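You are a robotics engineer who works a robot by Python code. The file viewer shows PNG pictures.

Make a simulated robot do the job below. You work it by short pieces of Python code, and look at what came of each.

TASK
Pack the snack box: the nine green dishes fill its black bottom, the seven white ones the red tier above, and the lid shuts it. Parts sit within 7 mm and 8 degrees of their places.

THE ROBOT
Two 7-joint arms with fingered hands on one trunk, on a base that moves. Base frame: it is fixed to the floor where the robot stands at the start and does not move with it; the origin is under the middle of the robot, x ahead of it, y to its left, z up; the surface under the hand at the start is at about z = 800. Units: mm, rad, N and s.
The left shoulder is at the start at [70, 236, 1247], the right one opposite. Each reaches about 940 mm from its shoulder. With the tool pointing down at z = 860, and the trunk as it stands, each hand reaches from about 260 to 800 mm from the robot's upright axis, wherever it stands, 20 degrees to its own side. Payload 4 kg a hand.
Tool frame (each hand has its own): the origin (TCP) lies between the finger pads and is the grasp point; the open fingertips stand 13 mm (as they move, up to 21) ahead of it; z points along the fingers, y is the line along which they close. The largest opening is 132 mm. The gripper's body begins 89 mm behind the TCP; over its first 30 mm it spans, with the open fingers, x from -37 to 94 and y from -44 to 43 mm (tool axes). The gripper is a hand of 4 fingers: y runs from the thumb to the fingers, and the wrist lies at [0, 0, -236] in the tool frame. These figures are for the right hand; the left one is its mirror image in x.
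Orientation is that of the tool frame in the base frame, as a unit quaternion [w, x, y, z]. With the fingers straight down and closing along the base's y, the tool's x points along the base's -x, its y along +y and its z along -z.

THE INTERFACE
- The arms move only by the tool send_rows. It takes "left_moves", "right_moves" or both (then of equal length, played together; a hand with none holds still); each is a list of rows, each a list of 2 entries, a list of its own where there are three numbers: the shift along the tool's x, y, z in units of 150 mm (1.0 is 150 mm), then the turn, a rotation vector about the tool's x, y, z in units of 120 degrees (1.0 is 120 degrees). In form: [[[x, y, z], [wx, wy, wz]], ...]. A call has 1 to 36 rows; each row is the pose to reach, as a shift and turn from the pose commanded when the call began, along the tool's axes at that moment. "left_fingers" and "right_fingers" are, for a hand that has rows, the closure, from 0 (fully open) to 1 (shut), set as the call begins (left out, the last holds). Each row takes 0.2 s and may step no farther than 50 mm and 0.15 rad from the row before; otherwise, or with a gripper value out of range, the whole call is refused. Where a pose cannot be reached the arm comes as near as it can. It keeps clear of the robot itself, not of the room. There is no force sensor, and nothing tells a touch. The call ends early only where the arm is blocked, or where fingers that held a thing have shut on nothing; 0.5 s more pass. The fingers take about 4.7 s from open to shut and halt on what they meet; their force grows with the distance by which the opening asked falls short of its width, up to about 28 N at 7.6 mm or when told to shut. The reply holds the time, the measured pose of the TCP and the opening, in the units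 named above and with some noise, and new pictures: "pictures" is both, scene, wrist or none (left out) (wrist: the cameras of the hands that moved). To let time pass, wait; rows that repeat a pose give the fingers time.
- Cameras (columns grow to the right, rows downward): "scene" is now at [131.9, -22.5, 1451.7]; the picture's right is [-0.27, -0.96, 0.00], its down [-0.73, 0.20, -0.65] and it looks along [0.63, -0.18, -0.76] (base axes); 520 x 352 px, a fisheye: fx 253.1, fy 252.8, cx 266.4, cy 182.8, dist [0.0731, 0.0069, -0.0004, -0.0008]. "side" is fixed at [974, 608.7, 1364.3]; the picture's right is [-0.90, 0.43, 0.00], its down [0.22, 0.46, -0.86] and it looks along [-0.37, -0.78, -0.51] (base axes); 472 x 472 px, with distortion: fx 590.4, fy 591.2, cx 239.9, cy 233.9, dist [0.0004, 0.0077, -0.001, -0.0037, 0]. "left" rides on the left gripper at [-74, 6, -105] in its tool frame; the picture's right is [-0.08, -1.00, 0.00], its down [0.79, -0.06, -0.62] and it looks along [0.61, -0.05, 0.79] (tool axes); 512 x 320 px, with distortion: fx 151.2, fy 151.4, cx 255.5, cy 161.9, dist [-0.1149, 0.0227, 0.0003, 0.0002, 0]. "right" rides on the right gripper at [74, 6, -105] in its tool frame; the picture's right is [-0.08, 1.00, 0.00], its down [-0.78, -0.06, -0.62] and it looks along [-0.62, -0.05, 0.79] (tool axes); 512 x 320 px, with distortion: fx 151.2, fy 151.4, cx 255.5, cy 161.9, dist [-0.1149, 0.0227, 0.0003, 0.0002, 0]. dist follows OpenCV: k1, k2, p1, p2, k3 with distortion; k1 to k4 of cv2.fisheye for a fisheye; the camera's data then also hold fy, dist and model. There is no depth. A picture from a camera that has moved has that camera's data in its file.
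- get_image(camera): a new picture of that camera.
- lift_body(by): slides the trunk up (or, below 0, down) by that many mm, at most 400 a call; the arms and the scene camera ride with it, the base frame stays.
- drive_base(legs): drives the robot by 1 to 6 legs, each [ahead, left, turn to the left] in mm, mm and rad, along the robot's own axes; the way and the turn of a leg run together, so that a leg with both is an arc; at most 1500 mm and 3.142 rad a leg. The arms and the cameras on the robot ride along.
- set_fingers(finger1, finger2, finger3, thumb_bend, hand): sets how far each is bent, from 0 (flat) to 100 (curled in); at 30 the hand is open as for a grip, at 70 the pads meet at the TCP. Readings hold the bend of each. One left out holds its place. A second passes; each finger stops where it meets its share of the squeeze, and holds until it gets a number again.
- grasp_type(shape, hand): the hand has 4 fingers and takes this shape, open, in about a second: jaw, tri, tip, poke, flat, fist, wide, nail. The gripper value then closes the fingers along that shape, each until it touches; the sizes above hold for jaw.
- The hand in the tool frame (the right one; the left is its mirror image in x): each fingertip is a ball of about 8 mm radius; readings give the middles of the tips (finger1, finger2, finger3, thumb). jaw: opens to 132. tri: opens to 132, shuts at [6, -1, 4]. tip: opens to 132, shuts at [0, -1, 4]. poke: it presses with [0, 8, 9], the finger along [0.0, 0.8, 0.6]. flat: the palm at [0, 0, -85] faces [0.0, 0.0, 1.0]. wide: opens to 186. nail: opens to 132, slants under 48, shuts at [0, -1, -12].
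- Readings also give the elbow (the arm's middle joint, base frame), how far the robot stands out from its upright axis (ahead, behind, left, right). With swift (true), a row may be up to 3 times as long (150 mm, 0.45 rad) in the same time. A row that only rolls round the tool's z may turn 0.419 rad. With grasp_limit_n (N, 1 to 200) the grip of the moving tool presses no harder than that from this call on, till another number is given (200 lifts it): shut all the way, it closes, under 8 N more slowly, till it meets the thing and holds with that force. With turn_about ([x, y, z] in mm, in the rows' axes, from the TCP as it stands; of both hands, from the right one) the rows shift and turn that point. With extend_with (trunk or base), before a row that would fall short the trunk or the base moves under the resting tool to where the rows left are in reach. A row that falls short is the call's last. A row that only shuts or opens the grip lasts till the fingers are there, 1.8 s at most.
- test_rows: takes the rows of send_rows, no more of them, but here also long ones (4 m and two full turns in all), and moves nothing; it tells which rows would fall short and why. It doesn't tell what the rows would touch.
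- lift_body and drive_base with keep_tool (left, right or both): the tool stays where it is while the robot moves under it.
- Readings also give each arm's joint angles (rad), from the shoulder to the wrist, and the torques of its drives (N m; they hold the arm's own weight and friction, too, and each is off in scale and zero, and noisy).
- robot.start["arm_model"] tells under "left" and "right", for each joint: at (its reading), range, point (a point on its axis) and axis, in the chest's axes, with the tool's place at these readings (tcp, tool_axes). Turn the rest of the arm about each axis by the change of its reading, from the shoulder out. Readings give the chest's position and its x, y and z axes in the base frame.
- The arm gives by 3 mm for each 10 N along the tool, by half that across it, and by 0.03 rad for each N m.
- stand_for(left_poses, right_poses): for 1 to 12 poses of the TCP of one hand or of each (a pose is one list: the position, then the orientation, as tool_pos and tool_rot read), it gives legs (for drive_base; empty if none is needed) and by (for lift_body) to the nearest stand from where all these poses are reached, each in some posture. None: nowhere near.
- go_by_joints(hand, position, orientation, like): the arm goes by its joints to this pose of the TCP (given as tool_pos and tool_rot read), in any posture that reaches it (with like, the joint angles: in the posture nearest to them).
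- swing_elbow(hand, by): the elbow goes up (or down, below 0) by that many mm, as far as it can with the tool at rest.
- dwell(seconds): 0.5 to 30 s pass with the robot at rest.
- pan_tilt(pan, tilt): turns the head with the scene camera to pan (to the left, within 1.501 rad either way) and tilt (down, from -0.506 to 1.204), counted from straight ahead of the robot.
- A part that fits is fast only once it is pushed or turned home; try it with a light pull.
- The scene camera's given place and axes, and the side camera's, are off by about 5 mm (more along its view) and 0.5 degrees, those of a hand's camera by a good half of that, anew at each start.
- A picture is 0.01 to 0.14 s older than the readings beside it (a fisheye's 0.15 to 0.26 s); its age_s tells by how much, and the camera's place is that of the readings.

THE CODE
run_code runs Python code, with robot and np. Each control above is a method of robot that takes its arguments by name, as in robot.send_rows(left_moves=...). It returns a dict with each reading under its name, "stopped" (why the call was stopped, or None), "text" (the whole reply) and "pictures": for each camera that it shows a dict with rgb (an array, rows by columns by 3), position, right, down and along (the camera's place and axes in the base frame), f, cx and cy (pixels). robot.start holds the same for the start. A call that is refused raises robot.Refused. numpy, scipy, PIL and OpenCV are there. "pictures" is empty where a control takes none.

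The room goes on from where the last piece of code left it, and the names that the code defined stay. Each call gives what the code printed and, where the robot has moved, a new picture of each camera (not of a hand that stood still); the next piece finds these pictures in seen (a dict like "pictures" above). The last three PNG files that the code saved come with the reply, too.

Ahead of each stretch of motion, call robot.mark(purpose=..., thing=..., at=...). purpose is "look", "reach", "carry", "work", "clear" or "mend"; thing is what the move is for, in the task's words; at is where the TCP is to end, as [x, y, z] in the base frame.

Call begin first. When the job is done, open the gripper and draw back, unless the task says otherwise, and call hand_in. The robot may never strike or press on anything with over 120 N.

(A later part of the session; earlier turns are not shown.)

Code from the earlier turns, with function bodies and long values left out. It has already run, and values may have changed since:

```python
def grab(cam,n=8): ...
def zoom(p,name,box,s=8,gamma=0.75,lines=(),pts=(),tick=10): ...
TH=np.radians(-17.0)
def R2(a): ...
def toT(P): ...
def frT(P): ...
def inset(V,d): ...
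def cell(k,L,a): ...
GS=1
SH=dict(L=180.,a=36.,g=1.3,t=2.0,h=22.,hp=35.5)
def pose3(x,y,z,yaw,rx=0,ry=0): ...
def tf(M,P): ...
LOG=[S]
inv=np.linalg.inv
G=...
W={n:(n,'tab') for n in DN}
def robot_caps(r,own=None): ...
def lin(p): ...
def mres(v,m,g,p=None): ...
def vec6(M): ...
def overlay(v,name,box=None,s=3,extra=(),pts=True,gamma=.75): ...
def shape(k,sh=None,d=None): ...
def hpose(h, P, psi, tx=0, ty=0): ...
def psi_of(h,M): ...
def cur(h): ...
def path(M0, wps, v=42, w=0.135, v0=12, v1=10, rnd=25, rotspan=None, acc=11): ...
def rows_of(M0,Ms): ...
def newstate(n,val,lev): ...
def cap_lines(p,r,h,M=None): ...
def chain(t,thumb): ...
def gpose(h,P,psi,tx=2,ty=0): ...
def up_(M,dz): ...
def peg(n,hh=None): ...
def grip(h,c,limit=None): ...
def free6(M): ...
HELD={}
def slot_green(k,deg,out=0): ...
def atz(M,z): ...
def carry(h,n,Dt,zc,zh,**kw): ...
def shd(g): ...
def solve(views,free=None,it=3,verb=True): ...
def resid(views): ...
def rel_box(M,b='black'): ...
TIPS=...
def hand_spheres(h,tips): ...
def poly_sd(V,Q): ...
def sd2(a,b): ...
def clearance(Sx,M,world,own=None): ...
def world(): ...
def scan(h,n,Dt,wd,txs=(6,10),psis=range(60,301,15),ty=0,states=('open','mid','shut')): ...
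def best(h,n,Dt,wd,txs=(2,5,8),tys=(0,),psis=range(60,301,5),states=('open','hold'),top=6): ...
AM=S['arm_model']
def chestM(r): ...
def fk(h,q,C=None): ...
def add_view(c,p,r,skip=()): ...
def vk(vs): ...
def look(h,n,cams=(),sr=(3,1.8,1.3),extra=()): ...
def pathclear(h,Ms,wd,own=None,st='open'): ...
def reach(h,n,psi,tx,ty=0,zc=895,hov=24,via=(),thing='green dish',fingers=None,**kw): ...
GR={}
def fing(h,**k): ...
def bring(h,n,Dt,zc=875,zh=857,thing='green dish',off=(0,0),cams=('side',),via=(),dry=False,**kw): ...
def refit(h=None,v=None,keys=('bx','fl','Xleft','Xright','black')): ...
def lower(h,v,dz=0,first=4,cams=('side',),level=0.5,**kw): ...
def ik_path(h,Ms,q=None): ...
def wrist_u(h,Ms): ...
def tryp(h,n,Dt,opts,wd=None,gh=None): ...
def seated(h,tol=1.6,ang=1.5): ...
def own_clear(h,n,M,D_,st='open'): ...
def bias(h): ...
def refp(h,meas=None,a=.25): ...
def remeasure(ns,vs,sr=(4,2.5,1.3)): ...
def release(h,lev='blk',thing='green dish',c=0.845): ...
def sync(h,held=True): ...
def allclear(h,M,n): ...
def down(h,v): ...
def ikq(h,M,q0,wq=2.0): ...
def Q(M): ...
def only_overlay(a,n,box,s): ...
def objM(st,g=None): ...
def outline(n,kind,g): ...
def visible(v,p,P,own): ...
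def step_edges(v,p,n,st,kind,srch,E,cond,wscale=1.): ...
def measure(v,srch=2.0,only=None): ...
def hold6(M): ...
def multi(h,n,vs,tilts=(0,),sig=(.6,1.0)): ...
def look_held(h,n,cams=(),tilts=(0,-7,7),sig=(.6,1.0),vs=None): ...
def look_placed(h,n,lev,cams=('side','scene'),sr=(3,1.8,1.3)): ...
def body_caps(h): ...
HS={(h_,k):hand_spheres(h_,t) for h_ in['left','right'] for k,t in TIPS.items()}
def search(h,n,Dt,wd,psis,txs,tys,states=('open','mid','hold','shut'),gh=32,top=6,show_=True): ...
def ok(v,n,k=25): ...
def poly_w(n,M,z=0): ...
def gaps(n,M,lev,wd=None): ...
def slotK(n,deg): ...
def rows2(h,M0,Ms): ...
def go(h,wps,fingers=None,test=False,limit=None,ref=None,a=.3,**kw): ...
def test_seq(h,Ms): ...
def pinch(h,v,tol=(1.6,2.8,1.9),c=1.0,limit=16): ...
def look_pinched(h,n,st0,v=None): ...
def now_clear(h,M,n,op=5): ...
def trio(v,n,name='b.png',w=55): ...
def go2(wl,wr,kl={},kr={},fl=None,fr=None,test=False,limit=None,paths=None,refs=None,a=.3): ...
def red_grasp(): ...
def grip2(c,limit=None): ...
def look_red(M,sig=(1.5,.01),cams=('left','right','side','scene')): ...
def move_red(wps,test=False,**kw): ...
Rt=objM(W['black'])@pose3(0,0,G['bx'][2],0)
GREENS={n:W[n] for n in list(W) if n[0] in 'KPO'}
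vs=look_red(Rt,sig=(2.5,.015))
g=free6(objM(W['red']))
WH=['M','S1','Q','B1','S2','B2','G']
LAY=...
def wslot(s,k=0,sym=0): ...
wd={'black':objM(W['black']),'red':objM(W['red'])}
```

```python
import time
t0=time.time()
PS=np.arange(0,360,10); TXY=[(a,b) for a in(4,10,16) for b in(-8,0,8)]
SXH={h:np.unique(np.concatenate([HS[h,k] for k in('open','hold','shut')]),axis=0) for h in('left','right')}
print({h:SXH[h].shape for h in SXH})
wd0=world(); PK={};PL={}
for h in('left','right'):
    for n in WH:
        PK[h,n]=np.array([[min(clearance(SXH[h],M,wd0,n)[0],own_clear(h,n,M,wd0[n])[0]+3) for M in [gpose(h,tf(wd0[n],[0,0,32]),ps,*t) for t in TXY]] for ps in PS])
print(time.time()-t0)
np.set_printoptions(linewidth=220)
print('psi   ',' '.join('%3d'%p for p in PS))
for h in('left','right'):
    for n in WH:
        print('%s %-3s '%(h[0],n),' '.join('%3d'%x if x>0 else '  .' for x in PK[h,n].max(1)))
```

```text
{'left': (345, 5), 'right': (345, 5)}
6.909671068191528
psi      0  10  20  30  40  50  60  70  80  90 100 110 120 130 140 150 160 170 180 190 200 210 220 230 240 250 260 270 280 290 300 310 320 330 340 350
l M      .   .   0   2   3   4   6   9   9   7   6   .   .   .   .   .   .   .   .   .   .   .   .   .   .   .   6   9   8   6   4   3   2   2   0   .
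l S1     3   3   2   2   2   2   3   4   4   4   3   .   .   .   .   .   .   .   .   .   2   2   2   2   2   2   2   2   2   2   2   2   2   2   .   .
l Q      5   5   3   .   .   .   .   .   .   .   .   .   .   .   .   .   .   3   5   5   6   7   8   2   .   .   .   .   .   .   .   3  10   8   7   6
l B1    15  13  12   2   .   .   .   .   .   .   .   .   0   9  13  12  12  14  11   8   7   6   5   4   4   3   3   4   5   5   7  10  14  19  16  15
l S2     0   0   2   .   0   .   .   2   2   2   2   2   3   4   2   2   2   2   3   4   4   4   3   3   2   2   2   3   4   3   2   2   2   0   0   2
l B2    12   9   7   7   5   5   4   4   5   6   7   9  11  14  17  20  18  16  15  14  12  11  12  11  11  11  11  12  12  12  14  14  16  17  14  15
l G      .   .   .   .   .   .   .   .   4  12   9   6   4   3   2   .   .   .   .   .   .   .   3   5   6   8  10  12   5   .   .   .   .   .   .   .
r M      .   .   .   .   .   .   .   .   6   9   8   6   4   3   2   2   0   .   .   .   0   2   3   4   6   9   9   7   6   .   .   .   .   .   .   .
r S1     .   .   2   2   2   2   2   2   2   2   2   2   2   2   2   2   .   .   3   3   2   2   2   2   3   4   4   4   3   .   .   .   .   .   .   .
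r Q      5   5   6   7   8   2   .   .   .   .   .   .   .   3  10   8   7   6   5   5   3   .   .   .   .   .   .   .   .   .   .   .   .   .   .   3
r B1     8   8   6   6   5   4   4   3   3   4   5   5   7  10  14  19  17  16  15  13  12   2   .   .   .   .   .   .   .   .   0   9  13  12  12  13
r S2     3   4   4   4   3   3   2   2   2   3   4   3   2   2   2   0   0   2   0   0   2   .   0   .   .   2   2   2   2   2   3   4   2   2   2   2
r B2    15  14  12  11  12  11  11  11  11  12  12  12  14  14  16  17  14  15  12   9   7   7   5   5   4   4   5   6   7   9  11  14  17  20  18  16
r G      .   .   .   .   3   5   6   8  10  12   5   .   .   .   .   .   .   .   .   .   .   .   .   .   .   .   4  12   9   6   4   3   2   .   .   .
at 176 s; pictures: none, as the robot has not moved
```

```python
t0=time.time()
for h in('left','right'):
    for s in LAY:
        PL[h,s]=np.array([[clearance(SXH[h],M,wd,s)[0] for M in [gpose(h,tf(wd[s],[0,0,32]),ps,*t) for t in TXY]] for ps in PS])
print(time.time()-t0)
print('psi   ',' '.join('%3d'%p for p in PS))
for h in('left','right'):
    for s in LAY:
        print('%s %-3s '%(h[0],s),' '.join('%3d'%x if x>0 else '  .' for x in PL[h,s].max(1)))
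for h in('left',):
    for s in LAY:
        print('%s %-3s '%(h[0],s),' '.join('%3d'%x if x>0 else '  .' for x in PL[h,s][:,4]))
for n in ['S1','G','M','Q']:
    print(n,' '.join('%4.1f'%own_clear('left',n,gpose('left',tf(wd0[n],[0,0,32]),ps,6,0),wd0[n])[0] for ps in PS))
    print(n,' '.join('%4.1f'%own_clear('left',n,gpose('left',tf(wd0[n],[0,0,32]),ps,14,0),wd0[n])[0] for ps in PS))
```

```text
8.029998064041138
psi      0  10  20  30  40  50  60  70  80  90 100 110 120 130 140 150 160 170 180 190 200 210 220 230 240 250 260 270 280 290 300 310 320 330 340 350
l Ba     .   .   1   2   4   5   9   7   5   7  10   8   4   2   0   .   .   .   .   .   .   .   1   0   4  11  10   6   5   6   9   6   4   2   1   .
l Bb     7   5   6   9   6   4   2   1   .   .   .   1   2   4   5   9   7   5   7   8   7   4   2   .   .   .   .   .   .   .   .   1   2   4   7  10
l M      .   .   .   .   0   .   .   .   .   .   .   .   .   .   .   2   0   .   .   .   .   .   .   .   .   .   .   .   .   0   2   .   .   .   .   .
l Sa     2   3   .   .   .   .   .   .   .   .   .   .   .   .   .   .   .   1   .   1   .   .   .   .   .   .   .   .   .   .   .   .   .   .   .   1
l Sb     .   .   .   .   .   0   0   3   3   1   .   .   .   .   .   .   .   .   1   .   .   .   .   .   .   .   .   1   3   2   0   0   .   .   .   .
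l Q      9   7   6   4   5   4   4   5   5   5   5   5   6   5   5   4   6   8   9   7   5   4   5   4   4   6   8   9   7   6   3   4   5   4   5   6
l G      .   .   .   .   .   .   .   1   2   2   3   6   3   0   .   .   .   .   .   .   .   .   .   0   3   6   6   5   9   4   .   .   .   .   .   .
r Ba     .   .   .   .   1   0   4  11  10   6   5   6   9   6   4   2   1   .   .   .   1   2   4   5   9   7   5   7  10   8   4   2   0   .   .   .
r Bb     7   8   7   4   2   .   .   .   .   .   .   .   .   1   2   4   7  10   7   5   6   9   6   4   2   1   .   .   .   1   2   4   5   9   7   5
r M      .   .   .   .   .   .   .   .   .   .   .   0   2   .   .   .   .   .   .   .   .   .   0   .   .   .   .   .   .   .   .   .   .   2   0   .
r Sa     .   1   .   .   .   .   .   .   .   .   .   .   .   .   .   .   .   1   2   3   .   .   .   .   .   .   .   .   .   .   .   .   .   .   .   1
r Sb     1   .   .   .   .   .   .   .   .   1   3   2   0   0   .   .   .   .   .   .   .   .   .   0   0   3   3   1   .   .   .   .   .   .   .   .
r Q      9   7   5   4   5   4   4   6   8   9   7   6   3   4   5   4   5   6   9   7   6   4   5   4   4   5   5   5   5   5   6   5   5   4   6   8
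r G      .   .   .   .   .   0   3   6   6   5   9   4   .   .   .   .   .   .   .   .   .   .   .   .   .   1   2   2   3   6   3   0   .   .   .   .
l Ba     .   .   .   .   0   .   2   0   .   0   0   0   1   0   .   .   .   .   .   .   .   .   .   0   1   0   0   1   .   0   1   .   .   .   .   .
l Bb     1   .   0   1   .   .   .   .   .   .   .   .   .   0   .   2   0   .   0   0   0   1   0   .   .   .   .   .   .   .   .   .   0   1   0   0
l M      .   .   .   .   .   .   .   .   .   .   .   .   .   .   .   .   .   .   .   .   .   .   .   .   .   .   .   .   .   .   .   .   .   .   .   .
l Sa     1   0   .   .   .   .   .   .   .   .   .   .   .   .   .   .   .   .   .   .   .   .   .   .   .   .   .   .   .   .   .   .   .   .   .   .
l Sb     .   .   .   .   .   .   0   0   0   1   .   .   .   .   .   .   .   .   1   .   .   .   .   .   .   .   .   1   0   0   0   .   .   .   .   .
l Q      2   0   0   1   5   1   1   3   2   1   2   3   5   5   5   2   0   0   2   0   .   .   4   .   .   4   7   6   6   5   .   .   3   .   .   0
l G      .   .   .   .   .   .   .   .   .   .   .   .   .   .   .   .   .   .   .   .   .   .   .   .   .   3   0   .   5   1   .   .   .   .   .   .
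S1  0.3  0.3 -1.2 -1.5 -1.4 -0.8 -0.1  0.5  0.7  0.6  0.1 -0.6 -1.3 -1.5 -1.4 -0.3  0.9 -0.6 -1.4 -1.5 -1.5 -1.5 -1.5 -1.5 -1.5 -1.5 -0.9 -1.4 -1.5 -1.5 -1.5 -1.5 -1.5 -1.5 -1.5 -0.9
S1 -1.5 -1.7 -3.7 -4.3 -4.2 -3.4 -2.5 -1.8 -1.5 -1.7 -2.2 -3.1 -4.0 -4.3 -4.0 -2.4 -0.8 -2.8 -3.9 -4.3 -4.3 -4.3 -4.3 -4.3 -4.3 -4.1 -3.3 -3.9 -4.3 -4.3 -4.3 -4.3 -4.3 -4.3 -4.1 -3.3
G -1.5 -1.5 -1.4 -0.8  0.4  2.3  3.4  4.8  6.7  8.7  5.7  3.0  0.9 -0.5 -1.3 -1.5 -1.5 -1.5 -1.5 -1.5 -1.4 -0.8  0.4  2.3  3.4  4.8  6.7  8.7  5.7  3.0  0.9 -0.5 -1.3 -1.5 -1.5 -1.5
G -4.3 -4.2 -3.9 -3.0 -1.4  0.9  2.1  3.5  5.4  7.7  4.6  1.7 -0.7 -2.6 -3.7 -4.2 -4.3 -4.3 -4.3 -4.2 -3.9 -3.0 -1.4  0.9  2.1  3.5  5.4  7.7  4.6  1.7 -0.7 -2.6 -3.7 -4.2 -4.3 -4.3
M -1.5 -1.5 -1.5 -1.3 -0.6  0.9  3.1  5.8  6.4  4.3  2.7  1.6  1.0  0.8  1.0  1.6  2.5  2.5  2.5  2.5  1.6  1.0  0.8  1.0  1.6  2.6  4.2  6.3  5.9  3.2  1.0 -0.5 -1.3 -1.5 -1.5 -1.5
M -4.3 -4.3 -4.3 -3.9 -2.8 -0.8  1.7  4.7  5.4  3.2  1.4  0.2 -0.6 -0.8 -0.6  0.1  1.4  3.1  3.2  1.4  0.2 -0.6 -0.8 -0.6  0.1  1.4  3.1  5.2  4.8  1.8 -0.7 -2.7 -3.9 -4.2 -4.3 -4.3
Q  2.2  2.2  2.7  3.7  5.2  6.8  4.9  3.5  2.6  2.2  2.2  2.7  3.7  5.2  6.8  4.9  3.5  2.6  2.2  2.2  2.7  3.7  5.2  6.8  4.9  3.5  2.6  2.2  2.2  2.7  3.7  5.2  6.8  4.9  3.5  2.6
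Q  0.9  1.0  1.4  2.4  3.9  5.7  3.7  2.2  1.3  0.9  1.0  1.4  2.4  3.9  5.7  3.7  2.2  1.3  0.9  1.0  1.4  2.4  3.9  5.7  3.7  2.2  1.3  0.9  1.0  1.4  2.4  3.9  5.7  3.7  2.2  1.3
at 176 s; pictures: none, as the robot has not moved
```

```python
t0=time.time()
def SU(h,sts): return np.unique(np.concatenate([HS[h,k] for k in sts]),axis=0)
SPK={h:SU(h,('open','hold','shut')) for h in('left','right')}; SFL={h:SU(h,('open','flat')) for h in('left','right')}
GHW={'S':33,'M':32,'G':32,'Q':32,'B':32}
PS=np.arange(0,360,7.5); TXY=[(a,b) for a in(-2,2,6,10,15) for b in(-10,-5,0,5,10)]
h='left'; PK={}; OW={}
for n in WH:
    Ms=[[gpose(h,tf(wd0[n],[0,0,GHW[n[0]]]),ps,*t) for t in TXY] for ps in PS]
    PK[n]=np.array([[clearance(SPK[h],M,wd0,n)[0] for M in r_] for r_ in Ms])
    OW[n]=np.array([[min(own_clear(h,n,M,wd0[n],s_)[0] for s_ in('open','shut')) for M in r_] for r_ in Ms])
print(time.time()-t0)
```

```text
14.800001621246338
at 176 s; pictures: none, as the robot has not moved
```

```python
t0=time.time(); PL={}; PF={}
for s in LAY:
    Ms=[[gpose(h,tf(wd[s],[0,0,GHW[s[0]]]),ps,*t) for t in TXY] for ps in PS]
    PL[s]=np.array([[clearance(SPK[h],M,wd,s)[0] for M in r_] for r_ in Ms]); PF[s]=np.array([[clearance(SFL[h],M,wd,s)[0] for M in r_] for r_ in Ms])
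print(time.time()-t0)
def itp(T,ps): return np.stack([np.interp(ps,PS,T[:,j],period=360) for j in range(T.shape[1])],1)
YW={n:np.degrees(free6(wd0[n])[3]-TH)%360 for n in WH}
RNG={'left':(-30,275),'right':(120,400)}
def best(h,n,s,k,flat,top=1):
    o=[]; ps=np.arange(RNG[h][0],RNG[h][1]+.1,2.5); off=0 if h=='left' else 180
    for sym in {'Q':(0,90,180,270),'G':(0,180)}.get(s,(0,)):
        r0=(LAY[s][2]+90*k+sym-YW[n]+180)%360-180
        for rot in (r0,r0-360*np.sign(r0)):
            if abs(rot)>230: continue
            a=itp(PK[n],ps+off); c=itp(OW[n],ps+off); b=itp((PF if flat else PL)[s],ps+off+rot-90*k)
            sc=np.minimum(np.minimum(a,b),np.minimum(c+2.5,6))-abs(rot)/200-np.array([abs(t[0]-4)/60+abs(t[1])/20 for t in TXY])-np.abs(ps+rot/2-180)[:,None]/400
            sc[(ps+rot<RNG[h][0])|(ps+rot>RNG[h][1])]=-99
            i,j=np.unravel_index(sc.argmax(),sc.shape); o.append((round(sc[i,j],1),ps[i],round(ps[i]+rot),TXY[j],round(a[i,j],1),round(b[i,j],1),round(c[i,j],1)))
    return sorted(o)[-1]
fm=lambda o:'%5.1f psi %5.1f->%4d %-9s pk %4.1f pl %4.1f own %4.1f'%(o[0],o[1],o[2],str(o[3]),*o[4:])
for k in range(4):
    print('k',k)
    for h_,n,ss in[('left','M',['M']),('left','S1',['Sa','Sb']),('right','S2',['Sa','Sb']),('left','Q',['Q']),('right','B1',['Ba','Bb']),('right','B2',['Ba','Bb']),('right','G',['G'])]:
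        for s in ss: print(' ',h_[0],'%-2s %-2s'%(n,s),fm(best(h_,n,s,k,False)),'| flat',fm(best(h_,n,s,k,True)))
```

```text
31.590389251708984
k 0
  l M  M    0.1 psi 275.0-> 144 (15, 10)  pk 14.0 pl  1.5 own  5.4 | flat   0.1 psi 275.0-> 144 (15, 10)  pk 14.0 pl  1.5 own  5.4
  l S1 Sa   1.8 psi  -2.5->   5 (2, 5)    pk  2.6 pl  2.6 own  2.0 | flat   1.8 psi  -2.5->   5 (2, 5)    pk  2.6 pl  2.6 own  2.0
  l S1 Sb   0.9 psi 262.5-> 180 (6, 0)    pk 22.5 pl  1.4 own  0.1 | flat   2.1 psi 262.5-> 180 (6, 0)    pk 22.5 pl  3.0 own  0.1
  r S2 Sa   2.5 psi 300.0-> 187 (6, -5)   pk 19.9 pl  4.1 own  1.0 | flat   2.5 psi 300.0-> 187 (6, -5)   pk 19.9 pl  4.1 own  1.0
  r S2 Sb  -0.1 psi 337.5-> 135 (2, -5)   pk 10.5 pl  1.3 own  0.9 | flat   1.0 psi 362.5-> 160 (-2, 0)   pk  8.4 pl  2.3 own  1.0
  l Q  Q    5.6 psi 215.0-> 255 (10, 0)   pk  6.1 pl  7.6 own  3.8 | flat   5.7 psi 210.0-> 160 (6, 0)    pk 10.4 pl  6.5 own  3.7
  r B1 Ba   5.4 psi 182.5-> 122 (15, 0)   pk  7.9 pl  7.1 own  8.9 | flat   5.5 psi 185.0-> 124 (10, 0)   pk  7.9 pl  6.2 own 10.2
  r B1 Bb   5.7 psi 172.5-> 202 (15, 0)   pk 10.2 pl  7.1 own  9.9 | flat   5.8 psi 165.0-> 194 (6, 0)    pk 10.5 pl  7.0 own 13.4
  r B2 Ba   5.2 psi 122.5-> 239 (15, 0)   pk 18.4 pl  7.1 own  9.0 | flat   5.4 psi 125.0-> 241 (6, 0)    pk 18.3 pl  6.1 own 10.0
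  r B2 Bb   4.9 psi 310.0-> 156 (15, 0)   pk 18.4 pl  6.0 own 10.5 | flat   5.1 psi 305.0-> 151 (6, 0)    pk 21.5 pl  6.3 own  9.9
  r G  G    4.7 psi 277.5-> 285 (15, -10) pk 18.4 pl  5.7 own  5.4 | flat   5.7 psi 262.5-> 270 (6, 0)    pk  6.2 pl 11.7 own  7.2
k 1
  l M  M    0.5 psi  70.0->  29 (15, -10) pk 13.9 pl  1.8 own  4.5 | flat   0.5 psi  70.0->  29 (15, -10) pk 13.9 pl  1.8 own  4.5
  l S1 Sa   1.4 psi  -2.5->  95 (2, 5)    pk  2.6 pl  2.6 own  2.0 | flat   1.4 psi  -2.5->  95 (2, 5)    pk  2.6 pl  2.6 own  2.0
  l S1 Sb   1.8 psi  10.0->  18 (10, -5)  pk  2.8 pl  3.0 own  0.1 | flat   3.6 psi   7.5->  15 (6, 0)    pk  5.9 pl  5.3 own  1.6
  r S2 Sa   2.8 psi 300.0-> 277 (6, -5)   pk 19.9 pl  4.1 own  1.0 | flat   2.8 psi 300.0-> 277 (6, -5)   pk 19.9 pl  4.1 own  1.0
  r S2 Sb   2.1 psi 307.5-> 195 (10, -5)  pk 12.3 pl  3.3 own  0.7 | flat   3.4 psi 307.5-> 195 (6, 0)    pk 17.5 pl  5.4 own  1.7
  l Q  Q    5.6 psi 207.5-> 158 (6, 0)    pk 10.1 pl  6.2 own  3.4 | flat   5.7 psi 210.0-> 160 (6, 0)    pk 10.4 pl  6.1 own  3.7
  r B1 Ba   5.7 psi 172.5-> 202 (15, 0)   pk 10.2 pl  7.1 own  9.9 | flat   5.8 psi 165.0-> 194 (6, 0)    pk 10.5 pl  7.0 own 13.4
  r B1 Bb   5.2 psi 127.5-> 247 (15, 0)   pk  8.4 pl  6.3 own 10.6 | flat   5.4 psi 127.5-> 247 (6, 0)    pk  6.3 pl  6.6 own 11.5
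  r B2 Ba   4.9 psi 310.0-> 156 (15, 0)   pk 18.4 pl  6.0 own 10.5 | flat   5.1 psi 305.0-> 151 (6, 0)    pk 21.5 pl  6.3 own  9.9
  r B2 Bb   5.3 psi 310.0-> 246 (15, 0)   pk 18.4 pl  6.0 own 10.5 | flat   5.4 psi 305.0-> 241 (6, 0)    pk 21.5 pl  6.3 own  9.9
  r G  G    5.0 psi 267.5-> 185 (15, -5)  pk 14.9 pl  6.0 own  6.9 | flat   5.5 psi 262.5-> 180 (6, 0)    pk  6.2 pl  6.4 own  7.2
k 2
  l M  M    0.6 psi  70.0-> 119 (15, -10) pk 13.9 pl  1.8 own  4.5 | flat   0.6 psi  70.0-> 119 (15, -10) pk 13.9 pl  1.8 own  4.5
  l S1 Sa   1.1 psi  -2.5-> 185 (2, 5)    pk  2.6 pl  2.6 own  2.0 | flat   1.1 psi  -2.5-> 185 (2, 5)    pk  2.6 pl  2.6 own  2.0
  l S1 Sb   1.5 psi  10.0-> 108 (10, -5)  pk  2.8 pl  3.0 own  0.1 | flat   3.3 psi   7.5-> 105 (6, 0)    pk  5.9 pl  5.3 own  1.6
  r S2 Sa   2.5 psi 300.0-> 367 (6, -5)   pk 19.9 pl  4.1 own  1.0 | flat   2.5 psi 300.0-> 367 (6, -5)   pk 19.9 pl  4.1 own  1.0
  r S2 Sb   2.4 psi 307.5-> 285 (10, -5)  pk 12.3 pl  3.3 own  0.7 | flat   3.8 psi 307.5-> 285 (6, 0)    pk 17.5 pl  5.4 own  1.7
  l Q  Q    5.6 psi 207.5-> 248 (6, 0)    pk 10.1 pl  6.2 own  3.4 | flat   5.7 psi 210.0-> 160 (6, 0)    pk 10.4 pl  6.5 own  3.7
  r B1 Ba   5.2 psi 127.5-> 247 (15, 0)   pk  8.4 pl  6.3 own 10.6 | flat   5.4 psi 127.5-> 247 (6, 0)    pk  6.3 pl  6.6 own 11.5
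  r B1 Bb   4.9 psi 335.0-> 184 (15, 0)   pk  7.8 pl  6.3 own 15.2 | flat   5.1 psi 307.5-> 157 (6, 0)    pk  7.0 pl  6.5 own 11.7
  r B2 Ba   5.3 psi 310.0-> 246 (15, 0)   pk 18.4 pl  6.0 own 10.5 | flat   5.4 psi 305.0-> 241 (6, 0)    pk 21.5 pl  6.3 own  9.9
  r B2 Bb   5.7 psi 167.5-> 194 (15, 0)   pk 12.4 pl  7.5 own 13.3 | flat   5.8 psi 172.5-> 199 (6, 0)    pk  6.0 pl  6.5 own 12.4
  r G  G    5.3 psi 267.5-> 275 (15, -5)  pk 14.9 pl  6.0 own  6.9 | flat   5.7 psi 262.5-> 270 (6, 0)    pk  6.2 pl  6.4 own  7.2
k 3
  l M  M    0.3 psi  70.0-> 209 (15, -10) pk 13.9 pl  1.8 own  4.5 | flat   0.3 psi  70.0-> 209 (15, -10) pk 13.9 pl  1.8 own  4.5
  l S1 Sa  -3.5 psi 195.0-> 113 (10, -10) pk -1.9 pl -2.4 own -1.9 | flat  -3.5 psi 195.0-> 113 (10, -10) pk -1.9 pl -2.4 own -1.9
  l S1 Sb   1.2 psi  10.0-> 198 (10, -5)  pk  2.8 pl  3.0 own  0.1 | flat   2.9 psi   7.5-> 195 (6, 0)    pk  5.9 pl  5.3 own  1.6
  r S2 Sa   1.7 psi 120.0-> 277 (2, 0)    pk  4.9 pl  2.5 own  1.0 | flat   1.9 psi 120.0-> 277 (2, 0)    pk  4.9 pl  2.8 own  1.0
  r S2 Sb   2.1 psi 307.5-> 375 (10, -5)  pk 12.3 pl  3.3 own  0.7 | flat   3.4 psi 307.5-> 375 (6, 0)    pk 17.5 pl  5.4 own  1.7
  l Q  Q    5.6 psi 215.0-> 165 (10, 0)   pk  6.1 pl  7.6 own  3.8 | flat   5.7 psi 210.0-> 160 (6, 0)    pk 10.4 pl  6.4 own  3.7
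  r B1 Ba   4.9 psi 335.0-> 184 (15, 0)   pk  7.8 pl  6.4 own 15.2 | flat   5.1 psi 307.5-> 157 (6, 0)    pk  7.0 pl  6.5 own 11.7
  r B1 Bb   5.4 psi 182.5-> 122 (15, 0)   pk  7.9 pl  7.1 own  8.9 | flat   5.5 psi 185.0-> 124 (10, 0)   pk  7.9 pl  6.2 own 10.2
  r B2 Ba   5.7 psi 167.5-> 194 (15, 0)   pk 12.4 pl  7.5 own 13.3 | flat   5.8 psi 172.5-> 199 (6, 0)    pk  6.0 pl  6.5 own 12.4
  r B2 Bb   5.2 psi 122.5-> 239 (15, 0)   pk 18.4 pl  7.1 own  9.0 | flat   5.4 psi 125.0-> 241 (6, 0)    pk 18.3 pl  6.1 own 10.0
  r G  G    4.7 psi 267.5-> 365 (15, -5)  pk 14.9 pl  6.0 own  6.9 | flat   5.5 psi 262.5-> 180 (6, 0)    pk  6.2 pl 11.7 own  7.2
at 176 s; pictures: none, as the robot has not moved
```

```python
KL=1
ASG={'M':('M',0),'S1':('Sb',0),'Q':('Q',0),'B2':('Bb',0),'G':('G',0),'B1':('Ba',0),'S2':('Sa',0)}
def wt(n): return wslot(ASG[n][0],KL,ASG[n][1])
wdx=world(); t0=time.time()
for h_,n,psis,txs,tys in[('left','M',range(60,100,5),(4,8,12),(-20,-15,-10)),('left','S1',range(-5,25,4),(2,5,8,11),(-4,0,4,8)),('left','Q',range(10,60,5),(4,8,11),(0,4,8)),
                         ('right','B2',range(280,335,5),(4,8,11),(-4,0,4)),('right','G',range(250,290,4),(4,8,11),(-4,0,4,8)),('right','B1',range(140,200,5),(4,8,11),(-4,0,4)),('right','S2',range(288,312,3),(2,4,6,8),(0,4,8,12))]:
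    search(h_,n,wt(n),wdx,psis,txs,tys,states=('open','hold','shut'),gh=GHW[n[0]],top=4); wdx[n]=wt(n)
print(time.time()-t0)
```

```text
left M rot -41
   (1.5, 75, 34, 12, -20, (6.1, 'red:9'), (1.5, 'red:4'), 6.1)
   (1.4, 75, 34, 12, -15, (11.9, 'red:12'), (1.4, 'red:4'), 6.3)
   (1.3, 75, 34, 12, -10, (18.3, 'red:12'), (1.3, 'red:4'), 6.3)
   (1.1, 80, 39, 12, -10, (18.1, 'red:0'), (1.1, 'red:2'), 5.7)
left S1 rot 8
   (2.4, 7, 15, 11, 0, (5.0, 'red:9'), (2.8, 'red:8'), 0.4)
   (1.6, 11, 19, 11, -4, (4.4, 'red:9'), (4.4, 'red:8'), -0.4)
   (1.5, 11, 19, 11, 0, (8.9, 'red:9'), (2.8, 'red:8'), -0.5)
   (1.3, 3, 11, 11, 4, (4.4, 'red:9'), (1.3, 'red:8'), 0.4)
left Q rot 40
   (3.8, 10, 50, 8, 8, (14.0, 'red:1'), (3.8, 'red:2'), 1.8)
   (3.5, 15, 55, 11, 8, (8.0, 'red:1'), (3.7, 'red:8'), 1.5)
   (3.5, 15, 55, 11, 4, (5.8, 'red:1'), (3.9, 'red:8'), 1.5)
   (3.5, 15, 55, 8, 8, (8.5, 'red:1'), (3.5, 'red:8'), 2.0)
right B2 rot -64
   (4.6, 305, 241, 11, -4, (19.7, 'table:11'), (4.6, 'red:2'), 9.4)
   (3.9, 310, 246, 11, -4, (19.7, 'table:11'), (3.9, 'red:2'), 10.9)
   (3.8, 300, 236, 11, -4, (19.7, 'table:11'), (3.8, 'red:10'), 8.0)
   (3.7, 325, 261, 11, -4, (19.7, 'table:11'), (3.7, 'red:2'), 15.7)
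right G rot -82
   (8.3, 274, 192, 11, 8, (19.8, 'table:11'), (8.3, 'M:8'), 6.8)
   (7.0, 274, 192, 11, 4, (19.7, 'table:11'), (7.0, 'M:8'), 6.8)
   (6.1, 278, 196, 11, 8, (19.8, 'table:11'), (6.1, 'M:8'), 5.6)
   (5.7, 274, 192, 11, 0, (18.6, 'red:6'), (5.7, 'M:8'), 6.8)
right B1 rot 29
   (4.6, 180, 209, 11, 4, (19.7, 'table:11'), (4.6, 'red:8'), 10.3)
   (4.0, 145, 174, 11, -4, (15.0, 'wall:8'), (4.0, 'red:2'), 16.5)
   (3.9, 175, 204, 11, 4, (19.7, 'table:11'), (3.9, 'red:8'), 10.9)
   (3.6, 140, 169, 11, -4, (12.3, 'wall:8'), (3.6, 'red:2'), 15.0)
right S2 rot -23
   (3.6, 300, 277, 4, 12, (16.6, 'wall:13'), (4.2, 'red:11'), 1.6)
   (3.6, 300, 277, 4, 8, (21.9, 'wall:13'), (4.2, 'red:11'), 1.6)
   (3.6, 300, 277, 4, 4, (23.2, 'table:11'), (4.1, 'red:11'), 1.6)
   (3.4, 300, 277, 2, 12, (21.2, 'wall:13'), (3.4, 'red:4'), 2.2)
2.3704607486724854
at 176 s; pictures: none, as the robot has not moved
```

```python
wdx=world()
search('left','M',wt('M'),wdx,range(55,105,4),(0,3,6,9,12),(-20,-10,0,10),states=('open','flat'),gh=33,top=8)
search('left','Q',wt('Q'),{**wdx,'M':wt('M'),'S1':wt('S1')},range(-60,60,5),(4,8,11),(0,4,8),states=('open','hold','shut'),gh=32,top=6)
search('left','Q',wslot('Q',1,90),{**wdx,'M':wt('M'),'S1':wt('S1')},range(-60,60,5),(4,8,11),(0,4,8),states=('open','hold','shut'),gh=32,top=6)
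search('left','Q',wslot('Q',1,270),{**wdx,'M':wt('M'),'S1':wt('S1')},range(-60,60,5),(4,8,11),(0,4,8),states=('open','hold','shut'),gh=32,top=6)
search('left','Q',wslot('Q',1,270),wdx,range(160,240,5),(4,8,11),(-8,-4,0,4),states=('open','hold','shut'),gh=32,top=6)
search('left','Q',wslot('Q',1,180),wdx,range(160,240,5),(4,8,11),(-8,-4,0,4),states=('open','hold','shut'),gh=32,top=6)
```

```text
left M rot -41
   (3.3, 79, 38, 12, -20, (5.9, 'red:0'), (3.3, 'red:4'), 6.5)
   (3.1, 83, 42, 12, -20, (4.1, 'red:0'), (3.1, 'red:10'), 5.5)
   (2.8, 83, 42, 9, -20, (3.7, 'red:0'), (2.8, 'red:4'), 5.9)
   (2.6, 79, 38, 12, -10, (20.0, 'red:0'), (2.6, 'red:10'), 6.4)
   (2.3, 75, 34, 12, -20, (6.3, 'red:9'), (2.3, 'red:4'), 6.6)
   (2.1, 83, 42, 9, -10, (17.7, 'red:0'), (2.1, 'red:10'), 5.8)
   (2.1, 75, 34, 12, -10, (19.2, 'red:12'), (2.1, 'red:5'), 6.7)
   (1.7, 91, 50, 3, -10, (11.6, 'red:0'), (1.7, 'red:10'), 5.4)
left Q rot 40
   (7.1, -35, 5, 11, 4, (8.4, 'red:9'), (7.1, 'red:4'), 5.1)
   (6.9, -35, 5, 11, 8, (11.1, 'red:9'), (7.0, 'red:4'), 4.9)
   (6.9, -40, 0, 11, 8, (6.9, 'red:9'), (7.0, 'red:4'), 5.9)
   (6.2, -30, 10, 11, 4, (12.7, 'red:9'), (7.4, 'red:4'), 4.2)
   (6.2, -30, 10, 11, 0, (9.9, 'red:9'), (7.5, 'red:4'), 4.2)
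   (6.1, -30, 10, 11, 8, (15.5, 'red:9'), (7.2, 'red:4'), 4.1)
left Q rot 130
   (4.9, 15, 145, 4, 8, (9.2, 'red:1'), (7.0, 'M:11'), 2.9)
   (4.9, 15, 145, 4, 4, (6.3, 'red:0'), (7.0, 'M:11'), 2.9)
   (4.7, 10, 140, 4, 0, (7.4, 'red:0'), (6.1, 'red:8'), 2.7)
   (4.3, 10, 140, 4, 4, (10.9, 'red:0'), (4.3, 'red:8'), 2.7)
   (4.0, 15, 145, 8, 8, (8.5, 'red:1'), (6.4, 'red:10'), 2.0)
   (4.0, 15, 145, 8, 4, (6.1, 'red:1'), (6.4, 'M:11'), 2.0)
left Q rot -50
   (3.5, -5, -55, 11, 0, (19.4, 'red:0'), (4.2, 'red:2'), 1.5)
   (3.4, -5, -55, 11, 4, (18.8, 'wall:14'), (3.4, 'red:8'), 1.5)
   (3.3, 0, -50, 11, 4, (18.0, 'wall:14'), (4.0, 'red:8'), 1.3)
   (3.3, 0, -50, 11, 0, (16.0, 'red:0'), (5.1, 'red:8'), 1.3)
   (3.0, 0, -50, 11, 8, (14.2, 'wall:14'), (3.0, 'red:8'), 1.3)
   (2.5, -35, -85, 11, 0, (5.7, 'red:9'), (2.5, 'red:8'), 5.2)
left Q rot -50
   (6.7, 215, 165, 4, -4, (8.3, 'B1:8'), (6.9, 'red:10'), 4.7)
   (6.7, 215, 165, 4, -8, (9.9, 'B1:8'), (7.2, 'red:10'), 4.7)
   (6.6, 215, 165, 4, 0, (6.7, 'B1:8'), (6.6, 'red:10'), 4.8)
   (6.5, 220, 170, 4, -8, (9.9, 'B1:8'), (6.5, 'red:10'), 5.5)
   (6.3, 220, 170, 4, -4, (7.5, 'red:9'), (6.3, 'red:10'), 5.5)
   (6.1, 210, 160, 4, 4, (6.3, 'B1:8'), (6.9, 'red:10'), 4.1)
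left Q rot -140
   (3.5, 195, 55, 11, 4, (17.6, 'B1:2'), (3.9, 'red:8'), 1.5)
   (3.5, 195, 55, 11, 0, (16.0, 'B1:2'), (4.2, 'red:8'), 1.5)
   (3.5, 195, 55, 11, -4, (14.5, 'B1:2'), (3.5, 'red:2'), 1.5)
   (3.3, 190, 50, 11, 4, (17.2, 'red:6'), (6.3, 'red:2'), 1.3)
   (3.3, 190, 50, 11, 0, (16.0, 'B1:2'), (5.2, 'red:2'), 1.3)
   (3.3, 190, 50, 11, -4, (14.5, 'B1:2'), (4.2, 'red:2'), 1.3)
at 176 s; pictures: none, as the robot has not moved
```

```python
PLAN={'M':('left',78,11,-12),'S1':('left',7,5,2),'Q':('left',14,6,6),'B2':('right',305,9,-2),'G':('right',274,11,4),'B1':('right',178,10,3),'S2':('right',300,4,5)}
def seq(n,zc=950):
    h_,ps,tx,ty=PLAN[n]; D=objM(W[n]); Mg=gpose(h_,tf(D,[0,0,GHW[n[0]]]),ps,tx,ty); Mp=wt(n)@inv(D)@Mg
    return [atz(Mg,zc-20),Mg,atz(Mg,zc),atz(Mp,zc),Mp,atz(Mp,zc-20)]
for h_,ns in(('left',['M','S1','Q']),('right',['B2','G','B1','S2'])):
    Ms=[up_(cur(h_),50)]+sum([seq(n) for n in ns],[])
    print(robot.test_rows(**{h_+'_moves':rows_of(cur(h_),Ms)})['text'][:600])
    D_=path(cur(h_),Ms,v=15,w=.06); Q_=ik_path(h_,D_); print(Q_.min(0).round(2),Q_.max(0).round(2),np.array(AM[h_]['range']).T.round(2),wrist_u(h_,D_))
```

```text
every row is in reach
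left fingertips at the last pose, as now bent (base frame): [[630.0, -109.0, 924.0], [612.0, -123.0, 926.0], [594.0, -137.0, 929.0], [633.0, -150.0, 925.0]]
[ 1.71 -0.17 -2.32  1.24 -1.31 -0.03 -1.52] [ 2.07  0.37 -1.82  2.13 -0.93  0.65  1.75] [[-1.15 -0.4  -2.57  0.03 -1.47 -2.01 -3.  ]
 [ 2.97  2.57  2.57  2.51  1.47  2.01  3.  ]] (array([ 810.,   37., 1083.]), array([ 1.87,  0.15, -1.94,  1.91, -1.12,  0.31, -0.43]))
right hand would fall short: row 23, 24, 25 (row 23: the arm would meet the other arm; short by 45.0 mm and 0.052 rad; the last pose is in reach with the trunk moved by -350.0 mm; with extend_with the robot looks for a place from which the rows are in reach)
right fingertips at the last pose, as now bent (base frame): [[566.0, -113.0, 925.0], [569.0, -90.0, 927.0], [574.0, -68.0, 929.0], [605.0, -96.0, 925.0]]
[ 1.65  0.19 -2.3   1.53 -1.35 -0.08 -1.1 ] [ 2.09  0.91 -1.86  2.4  -0.99  0.43  1.54] [[-1.15 -0.4  -2.57  0.03 -1.47 -2.01 -3.  ]
 [ 2.97  2.57  2.57  2.51  1.47  2.01  3.  ]] (array([ 819., -168., 1151.]), array([ 1.84,  0.2 , -1.89,  2.13, -1.11,  0.14,  0.22]))
at 176 s; pictures: scene, side
```

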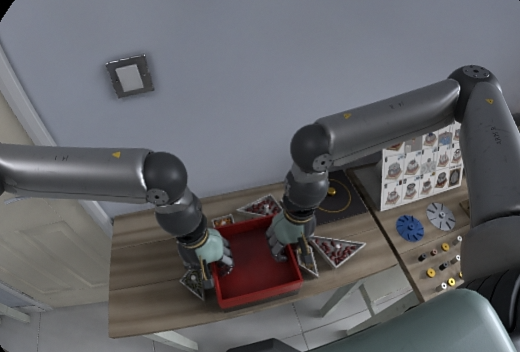

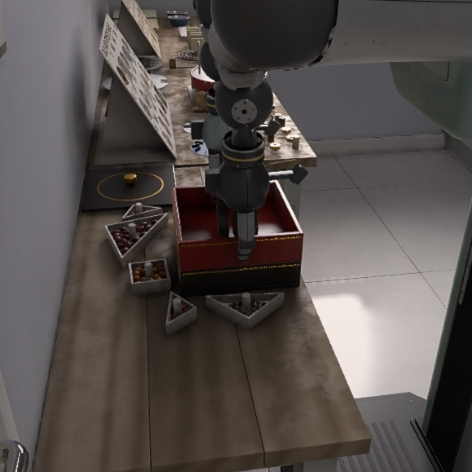

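```python
def TP(u,v,z): return frT(np.array([u,v,z],float))
Ml=hpose('left',TP(640,125,945),160,5,0); Mr=hpose('right',TP(632,-150,945),205,5,0)
robot.mark(purpose='clear',thing='red tier',at=Mr[:3,3].round().tolist())
go2([atz(cur('left'),925),Ml],[atz(cur('right'),925),Mr],dict(v=30,v0=9,v1=10,rnd=14),dict(v=30,v0=9,v1=10,rnd=14))
robot.mark(purpose='reach',thing='white dish',at=peg('M').round().tolist())
for h_ in('left','right'):
    r=robot.grasp_type(shape='tip',hand=h_); LOG.append(r); print(r['stopped'],r[h_+'_fingertips'],r[h_+'_grip_width'])
```

```text
7 every row is in reach
left stopped None T [640.7 126.  943.5] err [ 0.9  0.8 -1.5] 19.0 [ 1.82  0.44 -1.84  2.17 -1.23  0.11  1.37]
right stopped None T [ 632.4 -149.1  943.7] err [ 0.7  0.7 -1.3] 18.1 [ 1.97  0.93 -2.04  2.33 -1.23  0.12  0.92]
None [[-23.3, 95.0, -5.0], [-0.3, 72.6, 5.8], [23.4, 94.1, -5.6], [-0.1, -72.9, 5.7]] 132.0
None [[23.5, 94.4, -4.9], [0.1, 72.3, 5.8], [-22.9, 94.8, -4.3], [-0.3, -71.2, 4.5]] 131.6
at 180 s; pictures: scene, right, left, side
```

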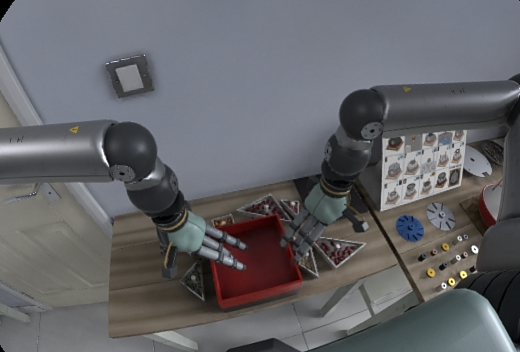

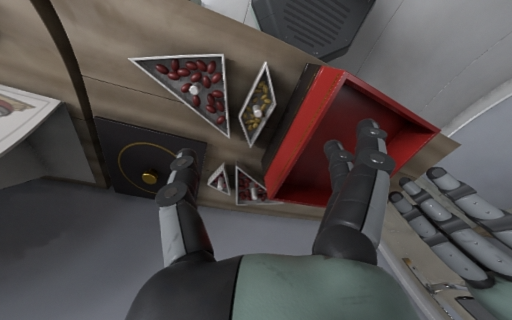

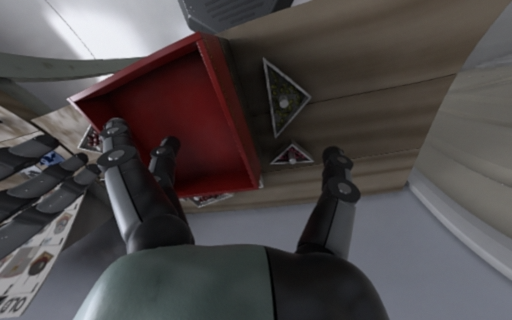

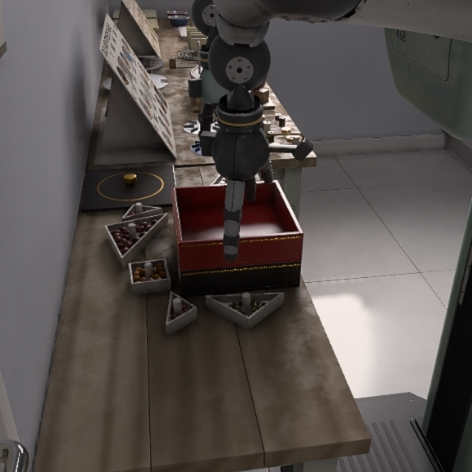

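```python
vs=[add_view(c,grab(c,4),LOG[-1]) for c in('left','right','side','scene')]; VLID=vs
remeasure(['red']+WH,vs)
GH=32.5
Mgl=gpose('left',peg('M'),*PLAN['M'][1:]); Mgr=gpose('right',peg('B2'),*PLAN['B2'][1:]); GR['left']=('M',)+PLAN['M'][1:]
wl=[atz(Mgl,930),up_(Mgl,23)]; wr=[atz(Mgr,930),atz(Mgr,890)]; kl=dict(v=24,w=.105,v0=11,v1=8,rnd=24); kr=dict(v=24,w=.125,v0=11,v1=9,rnd=20)
print(pathclear('left',path(cur('left'),wl,**{**kl,'v':6,'w':.026}),world()),pathclear('right',path(cur('right'),wr,**{**kr,'v':6,'w':.03}),world()))
Ms=go2(wl,wr,kl,kr,test=True)
def closing_clear(h,Ms):
    o=[]
    for i,M in enumerate(Ms):
        c=min(.84,i*.2/4.7); o.append(clearance(hand_spheres(h,np.array([[23,100,-9],[0,74-66*c,5],[-23,100,-9],[0,-76+66*c,4]])),M,world()))
    return min(o)
print(closing_clear('left',Ms['left']),closing_clear('right',Ms['right']))
```

```text
red [-0.3  0.3  0.1] moved [0.1 0.2] [0.12 0.18 0.  ]
  M [  2.1 154.  265.6] moved [0.1 0.3] [0.22 0.18 0.  ]
  S1 [104.8 152.  352.2] moved [ 0.2 -0. ] [0.19 0.25 0.01]
  Q [144.9  48.2  94.6] moved [ 0.2 -0. ] [0.22 0.31 0.01]
  B1 [171.9 -86.1 150.8] moved [-0.2 -0.1] [0.22 0.26 0.  ]
  S2 [ 159.2 -165.5  112.9] moved [0.  0.1] [0.36 0.24 0.01]
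  B2 [ -13.  -238.1  333.7] moved [-0.   0.2] [0.24 0.26 0.  ]
  G [  -8.1 -145.8  172.1] moved [-0.1 -0.1] [0.36 0.22 0.  ]
(11.9, 'M:11') (39.9, 'B2:11')
19 every row is in reach
(15.0, 'M:11') (38.0, 'red:5')
at 180 s; pictures: scene, side
```

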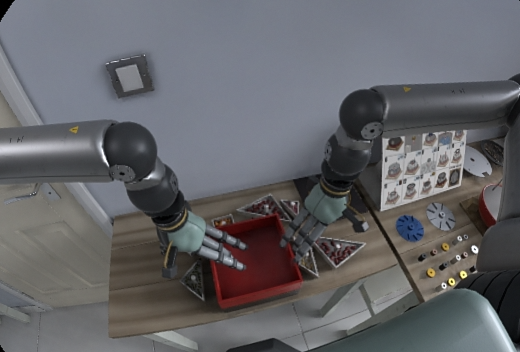

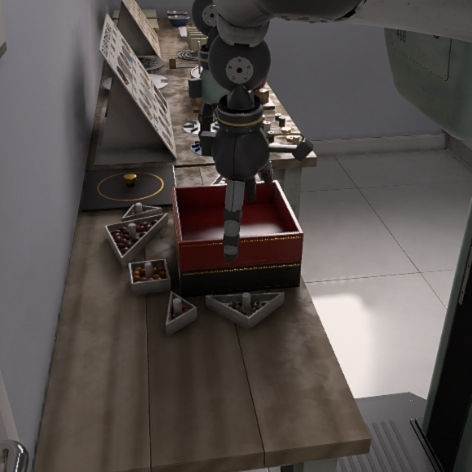

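```python
robot.mark(purpose='reach',thing='white dish',at=Mgl[:3,3].round().tolist())
go2(wl,wr,kl,kr,fl=.84,fr=.84)
h='left'; v=look(h,'M'); ok(v,'M'); print(LOG[-1]['left_fingertips'],LOG[-1]['right_fingertips'])
overlay(v,'a.png',(120,20,400,240),4)
```

```text
19 every row is in reach
left stopped None T [637.7 159.3 859.9] err [-0.6 -1.   0.4] 22.5 [ 1.83  0.12 -2.17  1.92 -1.18  0.23 -0.09]
right stopped None T [ 622.7 -230.3  889.4] err [-0.1 -0.2 -0.6] 21.6 [ 1.96  0.88 -2.26  2.22 -1.27  0.03 -0.94]
look M pts 53 moved [ 0.3 -0.2] -0.0 peg in tool [ 4.  -4.5 26.4] dv [-0.127  0.075  0.487  0.003  0.002  0.001]
[[-22.5, 101.1, -11.2], [-0.4, 18.1, 5.1], [22.4, 101.2, -11.3], [0.0, -20.7, 2.5]] [[22.5, 102.6, -13.2], [0.1, 17.9, 4.7], [-23.0, 103.2, -12.9], [-0.3, -20.8, 2.9]]
at 184 s; pictures: scene, right, left, side, a.png
```

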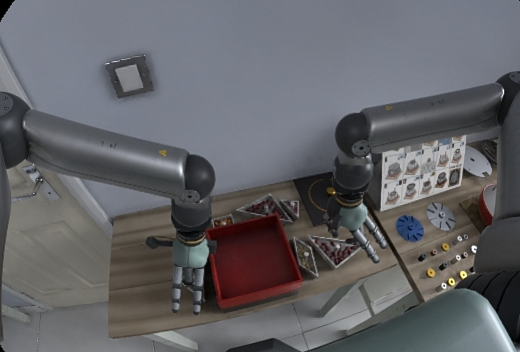

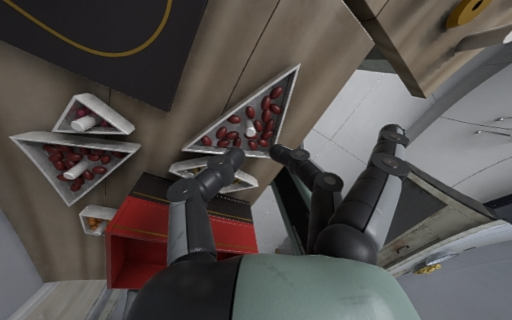

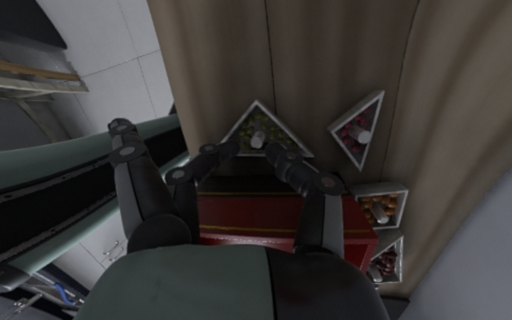

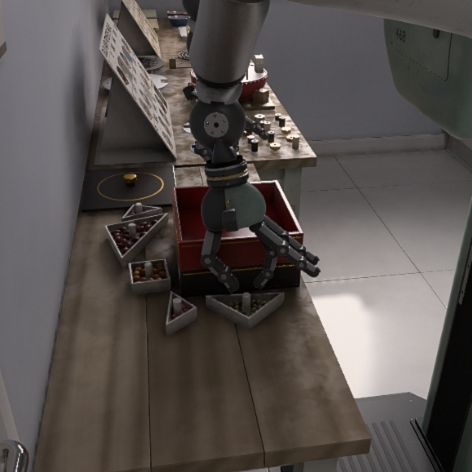

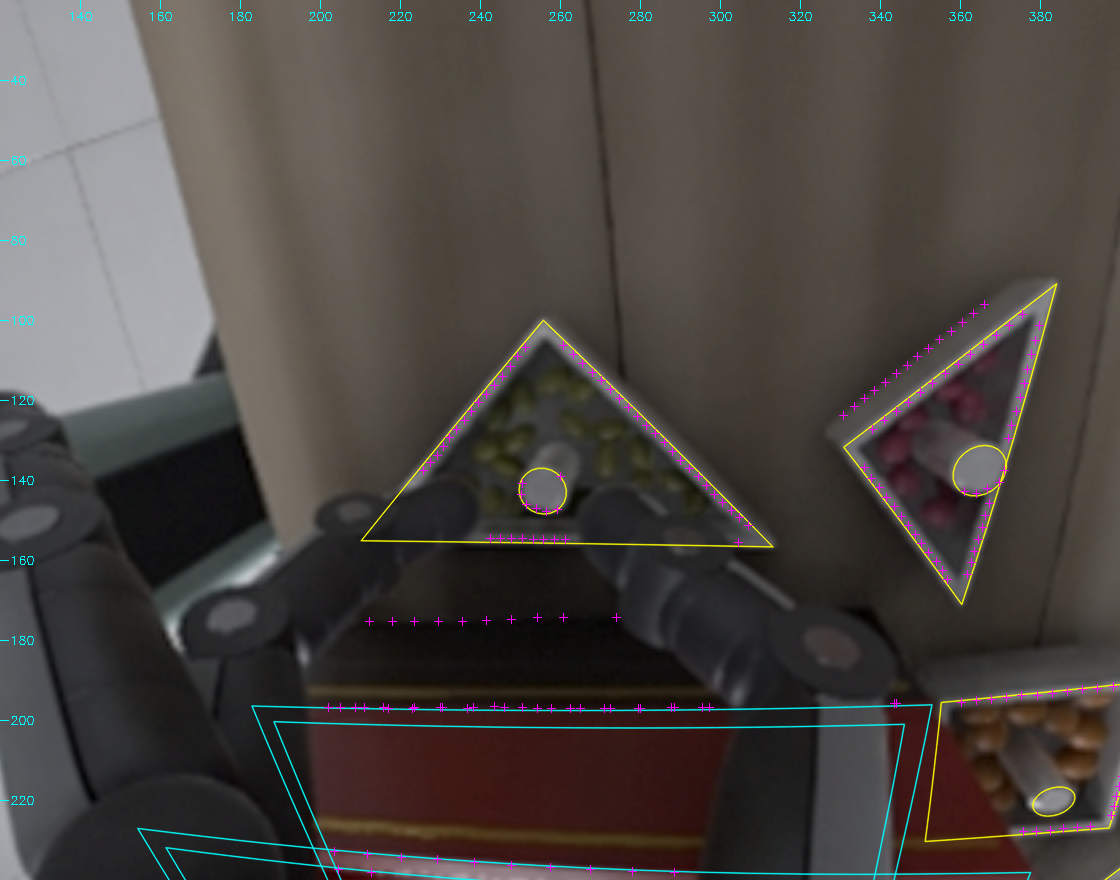

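```python
v=down(h,v); ok(v,'M'); v=pinch(h,v)
overlay(v,'a.png',(140,40,380,240),4)
Dt=wt('M'); print(now_clear(h,Dt@inv(HELD[h]),'M'),[clearance(HS[h,s_],Dt@inv(HELD[h]),world(),'M') for s_ in('open','shut','flat')])
bring(h,'M',Dt,zc=918,zh=906,dry=True,rnd=14)
```

```text
clear [(17.3, 'red:12'), (16.6, 'red:0'), (16.8, 'red:0')] own rim (np.float64(6.5), 11)
4 rows; stopped None T [637.9 160.4 837.2] psi 78.0 err [-0.3  0.1  1. ] [ 0.05 -0.07  0.01] vs cmd [-2.4  0.5  2.2] q [ 1.78  0.1  -2.2   1.88 -1.16  0.2  -0.1 ]
look M pts 59 moved [-0.7  0.3] 0.3 peg in tool [0.1 0.5 5.5] dv [ 0.28  -0.089 -0.599 -0.    -0.001  0.002]
grip None 186.5 8.3 [[-22.3, 87.8, -1.0], [0.5, 9.6, 5.3], [22.9, 92.0, -4.2], [-0.3, -12.8, 3.2]] [638.  160.3 837.2]
pinched M slid [ 0.6 -0.1] -2.5 peg in tool [ 0.2 -0.4  5.3] fit 48 0.41 [43, 40, 17]
((6.4, 'red:4'), (3.9, 'red:4')) [(3.1, 'red:4'), (1.0, 'red:2'), (5.1, 'red:4')]
path (19.0, 'red:0') (6.3, 'red:0') every row is in reach at place (3.1, 'red:4')
at 187 s; pictures: scene, left, side, a.png
```

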